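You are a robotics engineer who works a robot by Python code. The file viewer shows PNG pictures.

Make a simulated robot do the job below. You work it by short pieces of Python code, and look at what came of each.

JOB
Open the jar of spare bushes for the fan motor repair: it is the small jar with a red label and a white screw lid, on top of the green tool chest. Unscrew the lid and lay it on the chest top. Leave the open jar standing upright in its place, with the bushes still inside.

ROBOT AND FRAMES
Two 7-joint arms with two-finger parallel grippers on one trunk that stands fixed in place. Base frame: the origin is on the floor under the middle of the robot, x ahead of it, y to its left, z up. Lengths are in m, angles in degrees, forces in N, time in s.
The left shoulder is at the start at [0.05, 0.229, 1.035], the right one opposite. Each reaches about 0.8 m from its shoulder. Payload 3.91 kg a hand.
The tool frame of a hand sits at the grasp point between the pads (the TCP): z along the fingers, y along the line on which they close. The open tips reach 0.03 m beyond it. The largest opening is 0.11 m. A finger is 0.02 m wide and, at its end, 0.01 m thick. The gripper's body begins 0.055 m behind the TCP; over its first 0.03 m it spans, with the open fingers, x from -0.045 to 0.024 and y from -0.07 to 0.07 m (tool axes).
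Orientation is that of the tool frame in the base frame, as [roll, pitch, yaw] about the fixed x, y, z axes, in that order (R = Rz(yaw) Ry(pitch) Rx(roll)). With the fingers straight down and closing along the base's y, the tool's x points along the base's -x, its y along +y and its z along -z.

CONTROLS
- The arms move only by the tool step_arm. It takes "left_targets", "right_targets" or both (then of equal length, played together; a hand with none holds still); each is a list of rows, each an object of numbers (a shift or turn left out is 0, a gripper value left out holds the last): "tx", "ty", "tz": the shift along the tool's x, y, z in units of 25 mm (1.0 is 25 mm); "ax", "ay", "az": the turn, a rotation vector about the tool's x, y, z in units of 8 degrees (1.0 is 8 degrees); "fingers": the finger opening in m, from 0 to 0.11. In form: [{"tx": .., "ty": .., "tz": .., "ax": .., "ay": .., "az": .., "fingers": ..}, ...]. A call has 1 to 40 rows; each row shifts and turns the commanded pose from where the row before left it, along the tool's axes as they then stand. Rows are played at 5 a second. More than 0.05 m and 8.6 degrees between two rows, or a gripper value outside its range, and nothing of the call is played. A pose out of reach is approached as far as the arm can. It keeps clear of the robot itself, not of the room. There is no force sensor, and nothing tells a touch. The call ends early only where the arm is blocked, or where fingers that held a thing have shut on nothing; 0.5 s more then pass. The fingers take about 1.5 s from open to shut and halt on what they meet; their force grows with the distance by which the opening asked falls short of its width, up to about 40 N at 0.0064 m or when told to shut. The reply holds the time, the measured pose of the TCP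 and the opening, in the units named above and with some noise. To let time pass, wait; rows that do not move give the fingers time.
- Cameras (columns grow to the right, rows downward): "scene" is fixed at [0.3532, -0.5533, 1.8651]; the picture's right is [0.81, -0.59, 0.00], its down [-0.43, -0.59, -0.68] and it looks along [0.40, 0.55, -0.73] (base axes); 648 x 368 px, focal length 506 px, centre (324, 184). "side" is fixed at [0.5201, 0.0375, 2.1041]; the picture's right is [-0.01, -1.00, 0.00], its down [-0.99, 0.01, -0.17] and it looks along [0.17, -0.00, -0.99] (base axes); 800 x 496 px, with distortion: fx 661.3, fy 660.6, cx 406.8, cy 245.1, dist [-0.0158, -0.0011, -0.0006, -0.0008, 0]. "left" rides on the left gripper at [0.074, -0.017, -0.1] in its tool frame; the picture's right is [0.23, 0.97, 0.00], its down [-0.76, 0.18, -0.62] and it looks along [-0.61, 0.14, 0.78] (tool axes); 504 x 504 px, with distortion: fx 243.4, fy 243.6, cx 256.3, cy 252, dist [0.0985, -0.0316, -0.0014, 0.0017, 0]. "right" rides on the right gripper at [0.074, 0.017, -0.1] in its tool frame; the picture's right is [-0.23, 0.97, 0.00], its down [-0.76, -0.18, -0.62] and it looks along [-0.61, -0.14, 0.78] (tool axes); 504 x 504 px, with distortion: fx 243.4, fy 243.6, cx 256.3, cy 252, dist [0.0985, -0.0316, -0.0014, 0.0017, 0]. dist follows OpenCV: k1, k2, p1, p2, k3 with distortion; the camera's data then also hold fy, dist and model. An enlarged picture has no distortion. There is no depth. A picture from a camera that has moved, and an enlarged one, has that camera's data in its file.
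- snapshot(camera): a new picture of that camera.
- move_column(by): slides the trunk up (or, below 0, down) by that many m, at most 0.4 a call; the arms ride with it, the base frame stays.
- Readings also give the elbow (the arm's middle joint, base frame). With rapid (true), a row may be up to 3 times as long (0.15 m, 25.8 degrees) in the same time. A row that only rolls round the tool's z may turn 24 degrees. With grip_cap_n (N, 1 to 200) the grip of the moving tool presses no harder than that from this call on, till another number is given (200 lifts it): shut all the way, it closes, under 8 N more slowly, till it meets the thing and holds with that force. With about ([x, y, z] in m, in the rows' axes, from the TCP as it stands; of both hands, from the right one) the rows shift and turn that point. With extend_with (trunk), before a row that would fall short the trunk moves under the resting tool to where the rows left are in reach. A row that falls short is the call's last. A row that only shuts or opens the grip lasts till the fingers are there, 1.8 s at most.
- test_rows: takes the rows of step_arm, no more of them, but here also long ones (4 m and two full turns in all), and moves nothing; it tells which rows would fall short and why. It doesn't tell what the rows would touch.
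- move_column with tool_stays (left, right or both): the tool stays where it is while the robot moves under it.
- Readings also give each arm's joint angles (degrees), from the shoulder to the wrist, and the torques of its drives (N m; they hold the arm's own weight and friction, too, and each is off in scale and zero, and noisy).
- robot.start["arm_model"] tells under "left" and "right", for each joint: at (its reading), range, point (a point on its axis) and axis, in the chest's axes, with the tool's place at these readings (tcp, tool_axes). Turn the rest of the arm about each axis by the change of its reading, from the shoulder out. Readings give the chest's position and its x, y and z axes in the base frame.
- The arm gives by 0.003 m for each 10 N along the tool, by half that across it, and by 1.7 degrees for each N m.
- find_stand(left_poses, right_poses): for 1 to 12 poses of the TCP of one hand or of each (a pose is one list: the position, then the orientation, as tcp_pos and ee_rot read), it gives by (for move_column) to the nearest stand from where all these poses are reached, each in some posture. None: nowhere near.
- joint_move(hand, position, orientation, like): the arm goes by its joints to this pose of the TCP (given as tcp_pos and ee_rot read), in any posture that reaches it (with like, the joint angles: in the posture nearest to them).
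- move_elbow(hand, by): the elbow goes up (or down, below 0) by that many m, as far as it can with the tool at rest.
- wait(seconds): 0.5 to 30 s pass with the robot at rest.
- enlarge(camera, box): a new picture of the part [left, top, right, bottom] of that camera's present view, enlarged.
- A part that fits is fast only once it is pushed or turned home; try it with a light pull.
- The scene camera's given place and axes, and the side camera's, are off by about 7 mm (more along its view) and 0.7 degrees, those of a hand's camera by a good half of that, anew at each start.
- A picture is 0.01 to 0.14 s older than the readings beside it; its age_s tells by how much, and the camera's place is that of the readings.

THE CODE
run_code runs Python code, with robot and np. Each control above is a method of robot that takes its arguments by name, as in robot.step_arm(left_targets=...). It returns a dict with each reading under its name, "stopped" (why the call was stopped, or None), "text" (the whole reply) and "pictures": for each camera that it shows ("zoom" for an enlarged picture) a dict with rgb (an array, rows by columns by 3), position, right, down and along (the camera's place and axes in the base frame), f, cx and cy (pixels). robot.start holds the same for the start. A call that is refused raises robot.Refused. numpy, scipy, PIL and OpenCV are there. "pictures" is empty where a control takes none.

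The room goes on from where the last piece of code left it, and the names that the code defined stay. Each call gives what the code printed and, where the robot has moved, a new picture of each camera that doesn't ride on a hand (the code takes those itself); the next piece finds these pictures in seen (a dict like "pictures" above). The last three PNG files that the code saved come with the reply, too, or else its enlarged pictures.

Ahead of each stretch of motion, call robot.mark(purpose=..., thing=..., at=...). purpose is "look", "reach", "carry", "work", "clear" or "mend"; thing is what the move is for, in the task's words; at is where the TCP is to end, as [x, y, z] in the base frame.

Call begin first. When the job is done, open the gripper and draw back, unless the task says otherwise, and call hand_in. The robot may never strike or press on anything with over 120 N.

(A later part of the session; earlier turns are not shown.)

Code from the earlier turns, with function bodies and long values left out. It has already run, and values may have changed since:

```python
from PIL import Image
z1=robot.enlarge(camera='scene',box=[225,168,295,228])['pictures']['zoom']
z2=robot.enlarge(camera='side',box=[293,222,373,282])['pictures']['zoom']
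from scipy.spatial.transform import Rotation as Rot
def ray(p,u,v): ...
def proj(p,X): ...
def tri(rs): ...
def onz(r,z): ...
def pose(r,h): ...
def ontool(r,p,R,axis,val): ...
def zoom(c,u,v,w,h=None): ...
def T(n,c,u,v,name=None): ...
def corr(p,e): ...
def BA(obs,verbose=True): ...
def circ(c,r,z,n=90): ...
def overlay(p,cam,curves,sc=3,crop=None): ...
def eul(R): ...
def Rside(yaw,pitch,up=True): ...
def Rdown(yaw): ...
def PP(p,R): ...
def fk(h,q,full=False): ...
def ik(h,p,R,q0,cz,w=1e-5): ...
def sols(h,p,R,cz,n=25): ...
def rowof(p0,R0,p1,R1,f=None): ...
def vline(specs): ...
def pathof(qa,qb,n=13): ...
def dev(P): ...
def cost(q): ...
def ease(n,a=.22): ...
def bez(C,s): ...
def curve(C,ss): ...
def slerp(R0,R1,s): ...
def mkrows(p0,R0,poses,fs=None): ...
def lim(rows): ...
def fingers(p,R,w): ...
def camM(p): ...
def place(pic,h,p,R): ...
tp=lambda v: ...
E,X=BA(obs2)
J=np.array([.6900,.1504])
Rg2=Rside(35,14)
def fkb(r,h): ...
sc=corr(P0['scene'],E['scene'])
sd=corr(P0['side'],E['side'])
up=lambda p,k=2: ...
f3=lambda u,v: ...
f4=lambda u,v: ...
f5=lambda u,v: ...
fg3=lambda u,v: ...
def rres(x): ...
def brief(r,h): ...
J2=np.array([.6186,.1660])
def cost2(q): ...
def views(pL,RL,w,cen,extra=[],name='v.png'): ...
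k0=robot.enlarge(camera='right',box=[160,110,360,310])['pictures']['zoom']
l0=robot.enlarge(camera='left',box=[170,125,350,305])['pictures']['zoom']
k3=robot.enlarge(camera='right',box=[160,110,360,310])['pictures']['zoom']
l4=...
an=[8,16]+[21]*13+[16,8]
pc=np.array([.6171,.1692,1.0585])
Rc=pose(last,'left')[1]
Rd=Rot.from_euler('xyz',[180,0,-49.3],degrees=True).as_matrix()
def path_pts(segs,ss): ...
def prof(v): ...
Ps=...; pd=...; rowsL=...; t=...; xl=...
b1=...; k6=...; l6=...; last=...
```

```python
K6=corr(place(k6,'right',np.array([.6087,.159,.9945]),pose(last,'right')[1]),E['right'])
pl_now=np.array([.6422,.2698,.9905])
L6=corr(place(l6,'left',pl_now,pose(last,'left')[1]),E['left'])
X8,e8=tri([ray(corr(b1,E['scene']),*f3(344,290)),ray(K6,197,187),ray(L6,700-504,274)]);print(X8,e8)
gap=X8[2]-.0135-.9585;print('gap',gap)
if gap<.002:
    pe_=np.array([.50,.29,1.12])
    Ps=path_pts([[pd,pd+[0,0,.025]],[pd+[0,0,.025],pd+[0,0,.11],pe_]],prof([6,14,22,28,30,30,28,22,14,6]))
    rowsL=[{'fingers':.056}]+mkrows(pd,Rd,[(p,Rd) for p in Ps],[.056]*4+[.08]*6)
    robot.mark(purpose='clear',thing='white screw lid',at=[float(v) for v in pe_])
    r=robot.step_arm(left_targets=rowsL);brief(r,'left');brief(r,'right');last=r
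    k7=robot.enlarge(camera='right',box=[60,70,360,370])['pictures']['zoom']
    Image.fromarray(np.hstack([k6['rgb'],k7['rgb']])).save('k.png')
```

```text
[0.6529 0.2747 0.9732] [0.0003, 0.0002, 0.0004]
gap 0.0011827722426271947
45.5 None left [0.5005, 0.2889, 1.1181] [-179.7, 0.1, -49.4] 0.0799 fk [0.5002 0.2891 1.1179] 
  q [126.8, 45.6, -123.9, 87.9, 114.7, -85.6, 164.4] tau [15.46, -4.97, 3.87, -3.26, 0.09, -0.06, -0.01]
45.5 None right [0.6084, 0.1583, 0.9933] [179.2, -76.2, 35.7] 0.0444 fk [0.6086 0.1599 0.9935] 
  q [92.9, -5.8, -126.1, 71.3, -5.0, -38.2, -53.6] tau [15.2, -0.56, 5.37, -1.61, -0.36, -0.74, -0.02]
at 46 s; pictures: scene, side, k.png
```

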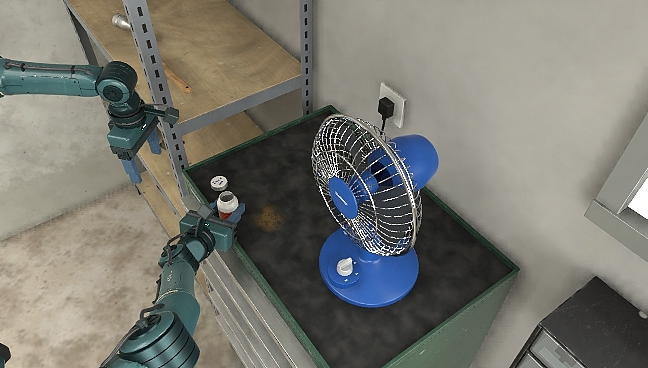

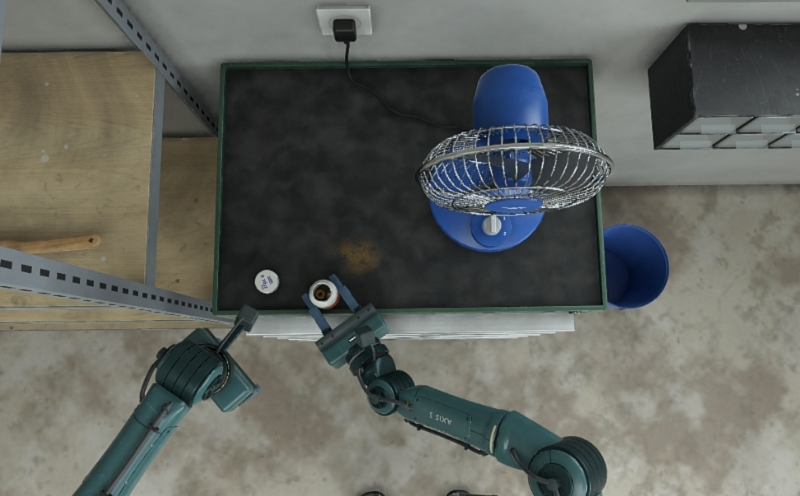

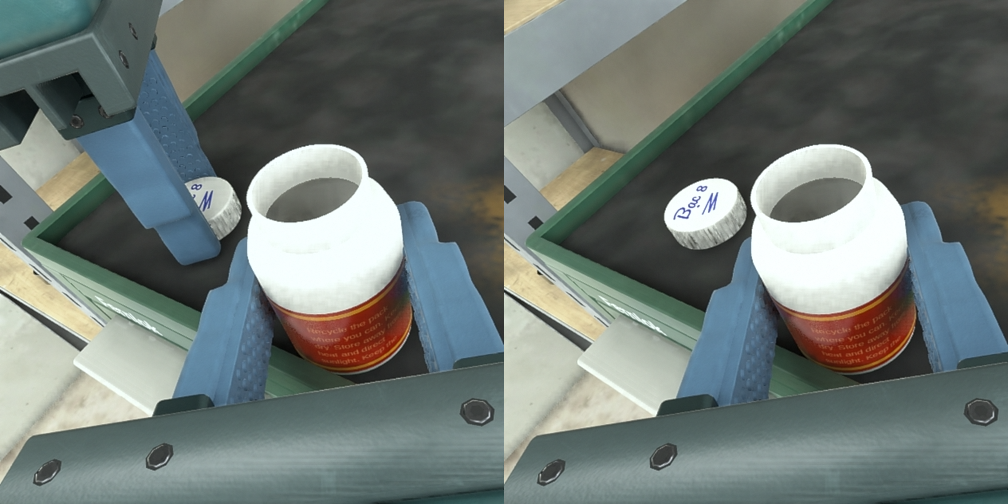

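```python
p0=np.array([.6086,.1590,.9942]);Rg3=Rside(45,14)
f45=np.array([np.cos(np.radians(45)),np.sin(np.radians(45))])
p3=np.r_[J-.0123*f45,.9938];p1=p0+[.005,-.001,.014]
rows1=mkrows(p0,Rg2,[(p,Rg2) for p in curve([p0,p0+[0,0,.009],p1],prof([3,6,5]))],[0.0]*3)
ss=prof([6,12,16,17,16,12,8,4,2])
rows2=mkrows(p1,Rg2,[(p,slerp(Rg2,Rg3,min(1,s/.9))) for p,s in zip(curve([p1,p1+[.02,-.005,.008],p3+[0,0,.028],p3],ss),ss)],[0.0]*len(ss))
t=robot.test_rows(right_targets=rows1+rows2)['text'];print(t)
def labelpos(k):
    a=k['rgb'].astype(int);m=(a[...,0]>70)&(a[...,0]>2*a[...,1])&(a[...,0]>2*a[...,2]);m[:,:290]=0;m[:,380:]=0
    return np.median([np.flatnonzero(m[:,c])[0] for c in range(300,370)])
if 'every row' in t:
    robot.mark(purpose='carry',thing='open jar of spare bushes',at=[float(v) for v in p3])
    r=robot.step_arm(right_targets=rows1);brief(r,'right');last=r
    k8=robot.enlarge(camera='right',box=[60,70,360,370])['pictures']['zoom'];print(labelpos(k7),labelpos(k8));k9=k8
    if abs(labelpos(k7)-labelpos(k8))<=3:
        r=robot.step_arm(right_targets=rows2);brief(r,'right');last=r;print(p3)
        k9=robot.enlarge(camera='right',box=[60,70,360,370])['pictures']['zoom'];print(labelpos(k9))
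    Image.fromarray(np.hstack([k7['rgb'],k8['rgb'],k9['rgb']])).save('k.png')
    y1=robot.enlarge(camera='scene',box=[225,168,295,228])['pictures']['zoom'];y2=robot.enlarge(camera='side',box=[293,222,373,282])['pictures']['zoom']
    Image.fromarray(np.vstack([np.hstack([z1['rgb'][:,130:530],y1['rgb'][:,130:530]]),np.hstack([z2['rgb'][60:440,200:600],y2['rgb'][60:440,200:600]])])).save('b.png')
```

```text
every row is in reach
46.6 None right [0.614, 0.1578, 1.01] [179.1, -76.3, 35.7] 0.0444 fk [0.6134 0.159  1.009 ] 
  q [94.9, -5.4, -125.7, 71.7, -3.1, -37.0, -54.5] tau [14.65, -0.05, 5.55, -1.46, -0.51, -0.76, 0.02]
314.0 314.0
48.7 None right [0.6796, 0.1433, 0.9943] [179.9, -76.1, 45.2] 0.0444 fk [0.6802 0.144  0.9937] 
  q [79.3, -2.7, -105.3, 46.6, -36.9, -6.5, -49.4] tau [15.73, -1.95, 5.03, 0.11, -0.08, -0.76, -0.04]
[0.6813 0.1417 0.9938]
313.0
at 49 s; pictures: scene, side, k.png, b.png
```

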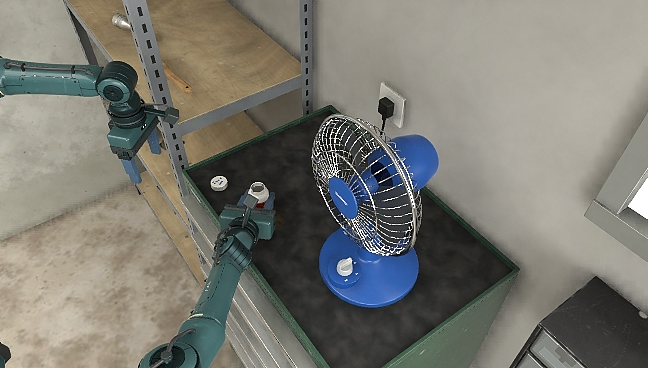

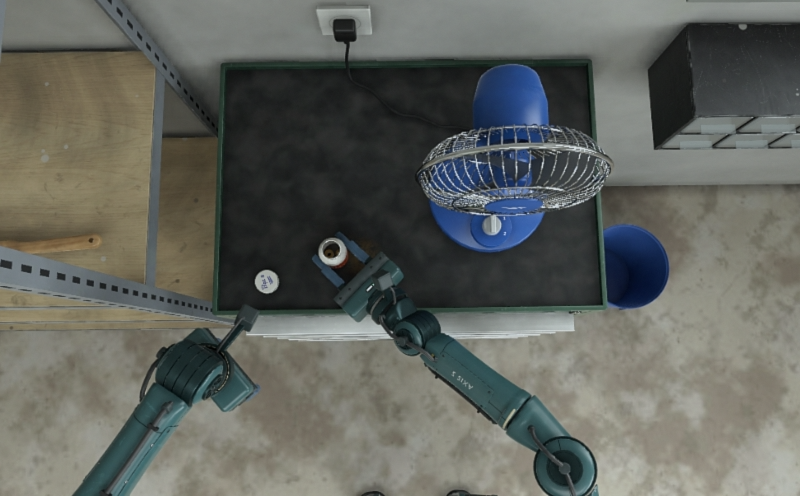

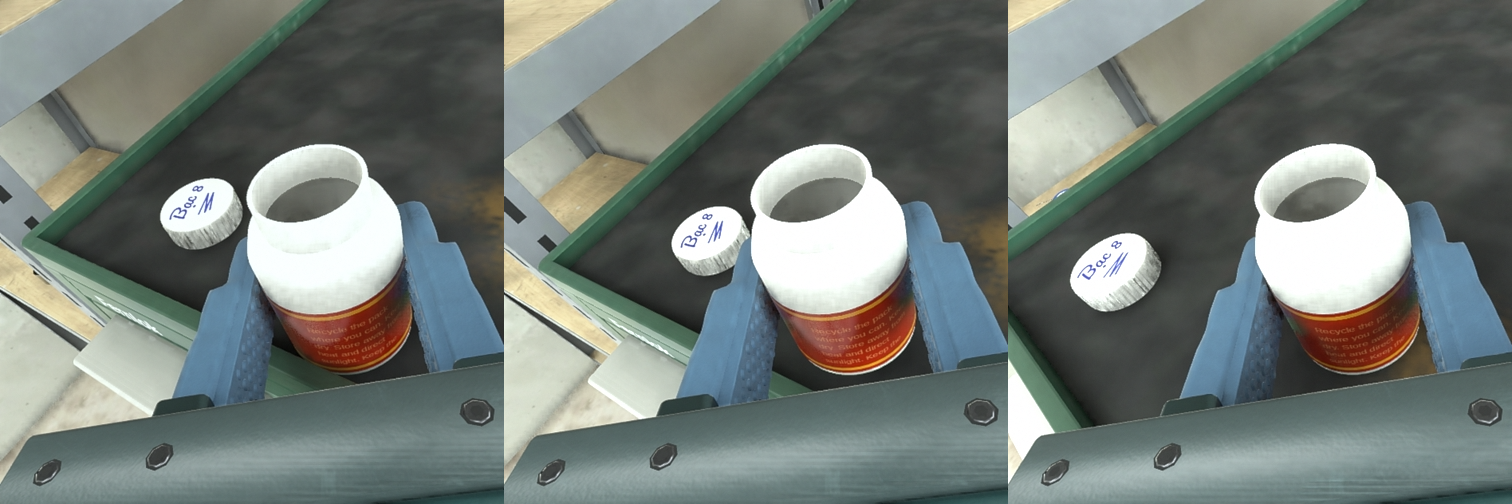

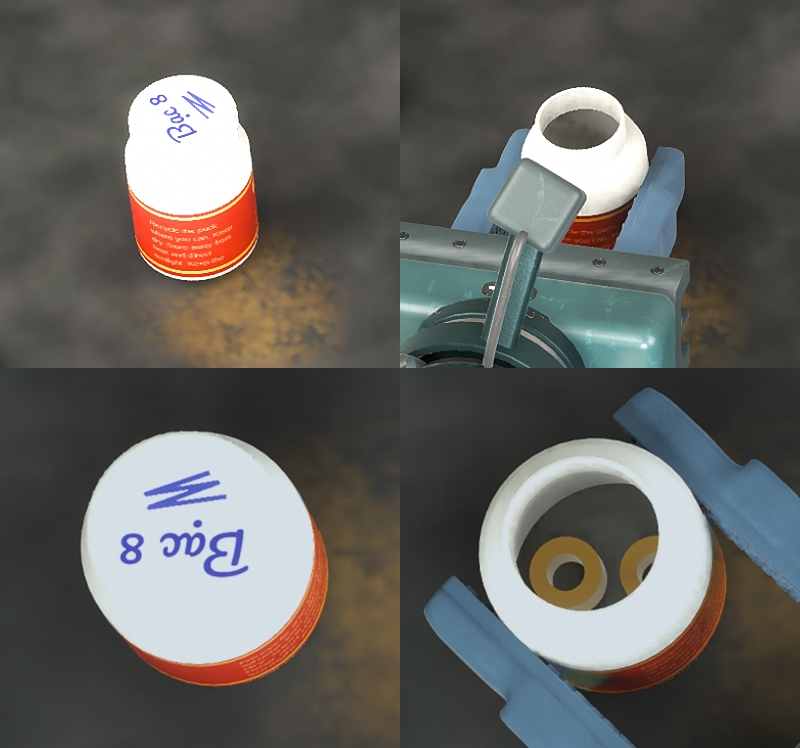

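```python
p4=p3-.17*Rg3[:,2]+[0,0,.04]
Ps=curve([p3,p3-.08*Rg3[:,2]+[0,0,.004],p4],prof([6,14,22,28,30,28,22,14,6]))
rows=[{'fingers':.08}]+mkrows(p3,Rg3,[(p,Rg3) for p in Ps],[.08]*len(Ps))
t=robot.test_rows(right_targets=rows)['text'];print(t)
if 'every row' in t:
    robot.mark(purpose='clear',thing='open jar of spare bushes',at=[float(v) for v in p4])
    r=robot.step_arm(right_targets=rows);brief(r,'right');last=r
    y1=robot.enlarge(camera='scene',box=[225,168,295,228])['pictures']['zoom'];y2=robot.enlarge(camera='side',box=[293,222,373,282])['pictures']['zoom']
    y3=robot.enlarge(camera='scene',box=[160,120,340,250])['pictures']['zoom']
    Image.fromarray(np.vstack([np.hstack([z1['rgb'][:,130:530],y1['rgb'][:,130:530]]),np.hstack([z2['rgb'][60:440,200:600],y2['rgb'][60:440,200:600]])])).save('b.png')
    Image.fromarray(y3['rgb']).save('k.png')
```

```text
every row is in reach
51.6 None right [0.5649, 0.026, 1.0764] [179.8, -76.3, 45.3] 0.0803 fk [0.5643 0.0268 1.0749] 
  q [106.4, 25.4, -124.4, 103.3, -17.7, -28.4, -53.0] tau [13.37, -0.4, 6.16, -1.0, -0.37, -0.6, 0.02]
at 52 s; pictures: scene, side, b.png, k.png
```

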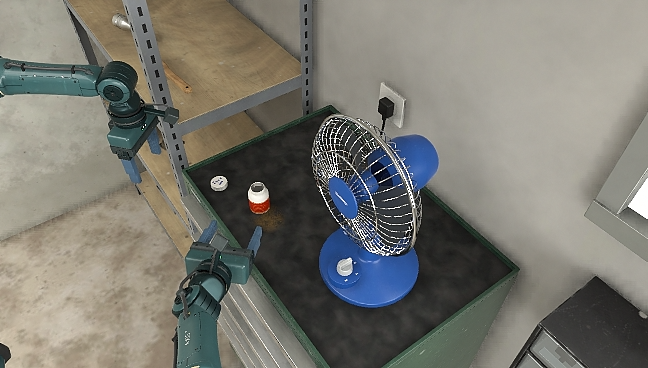

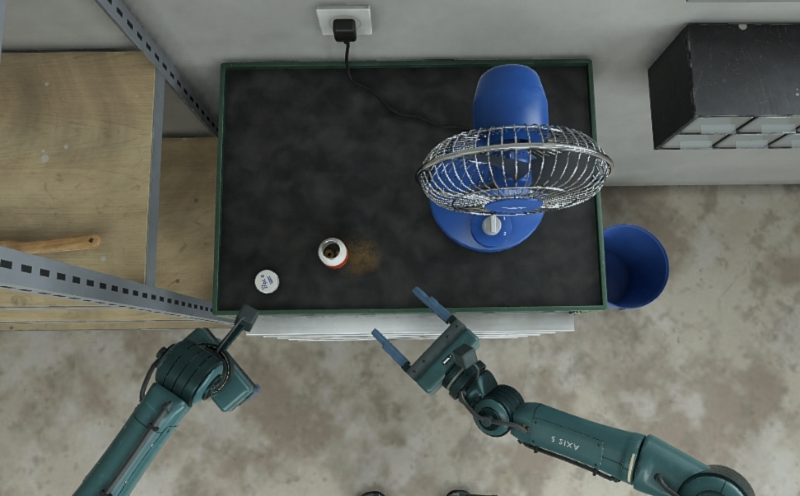

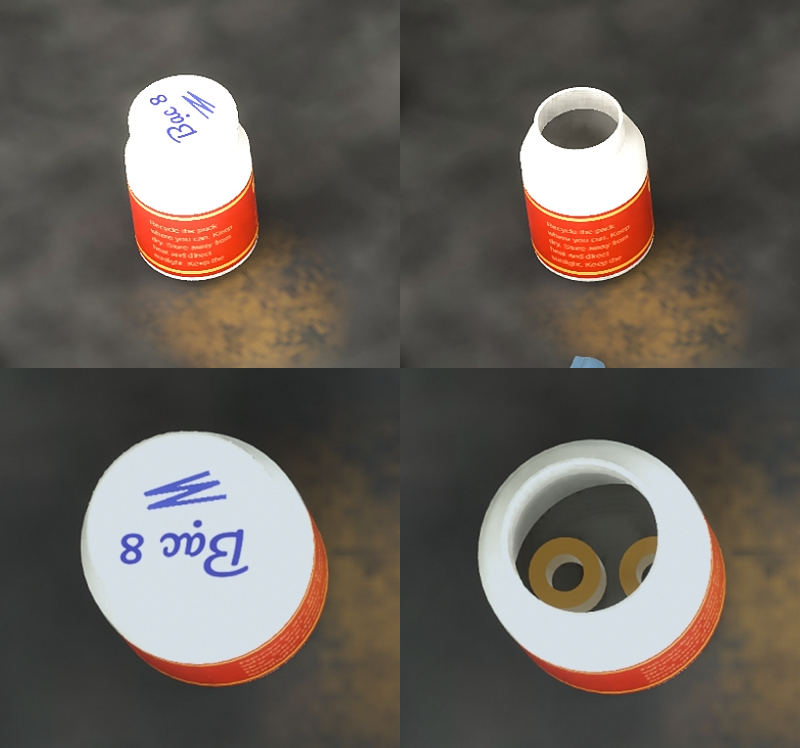

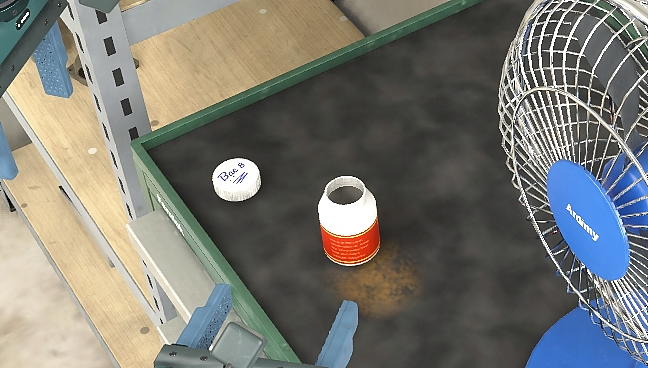

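Request:
hand_in()

```text
Handed in.
```

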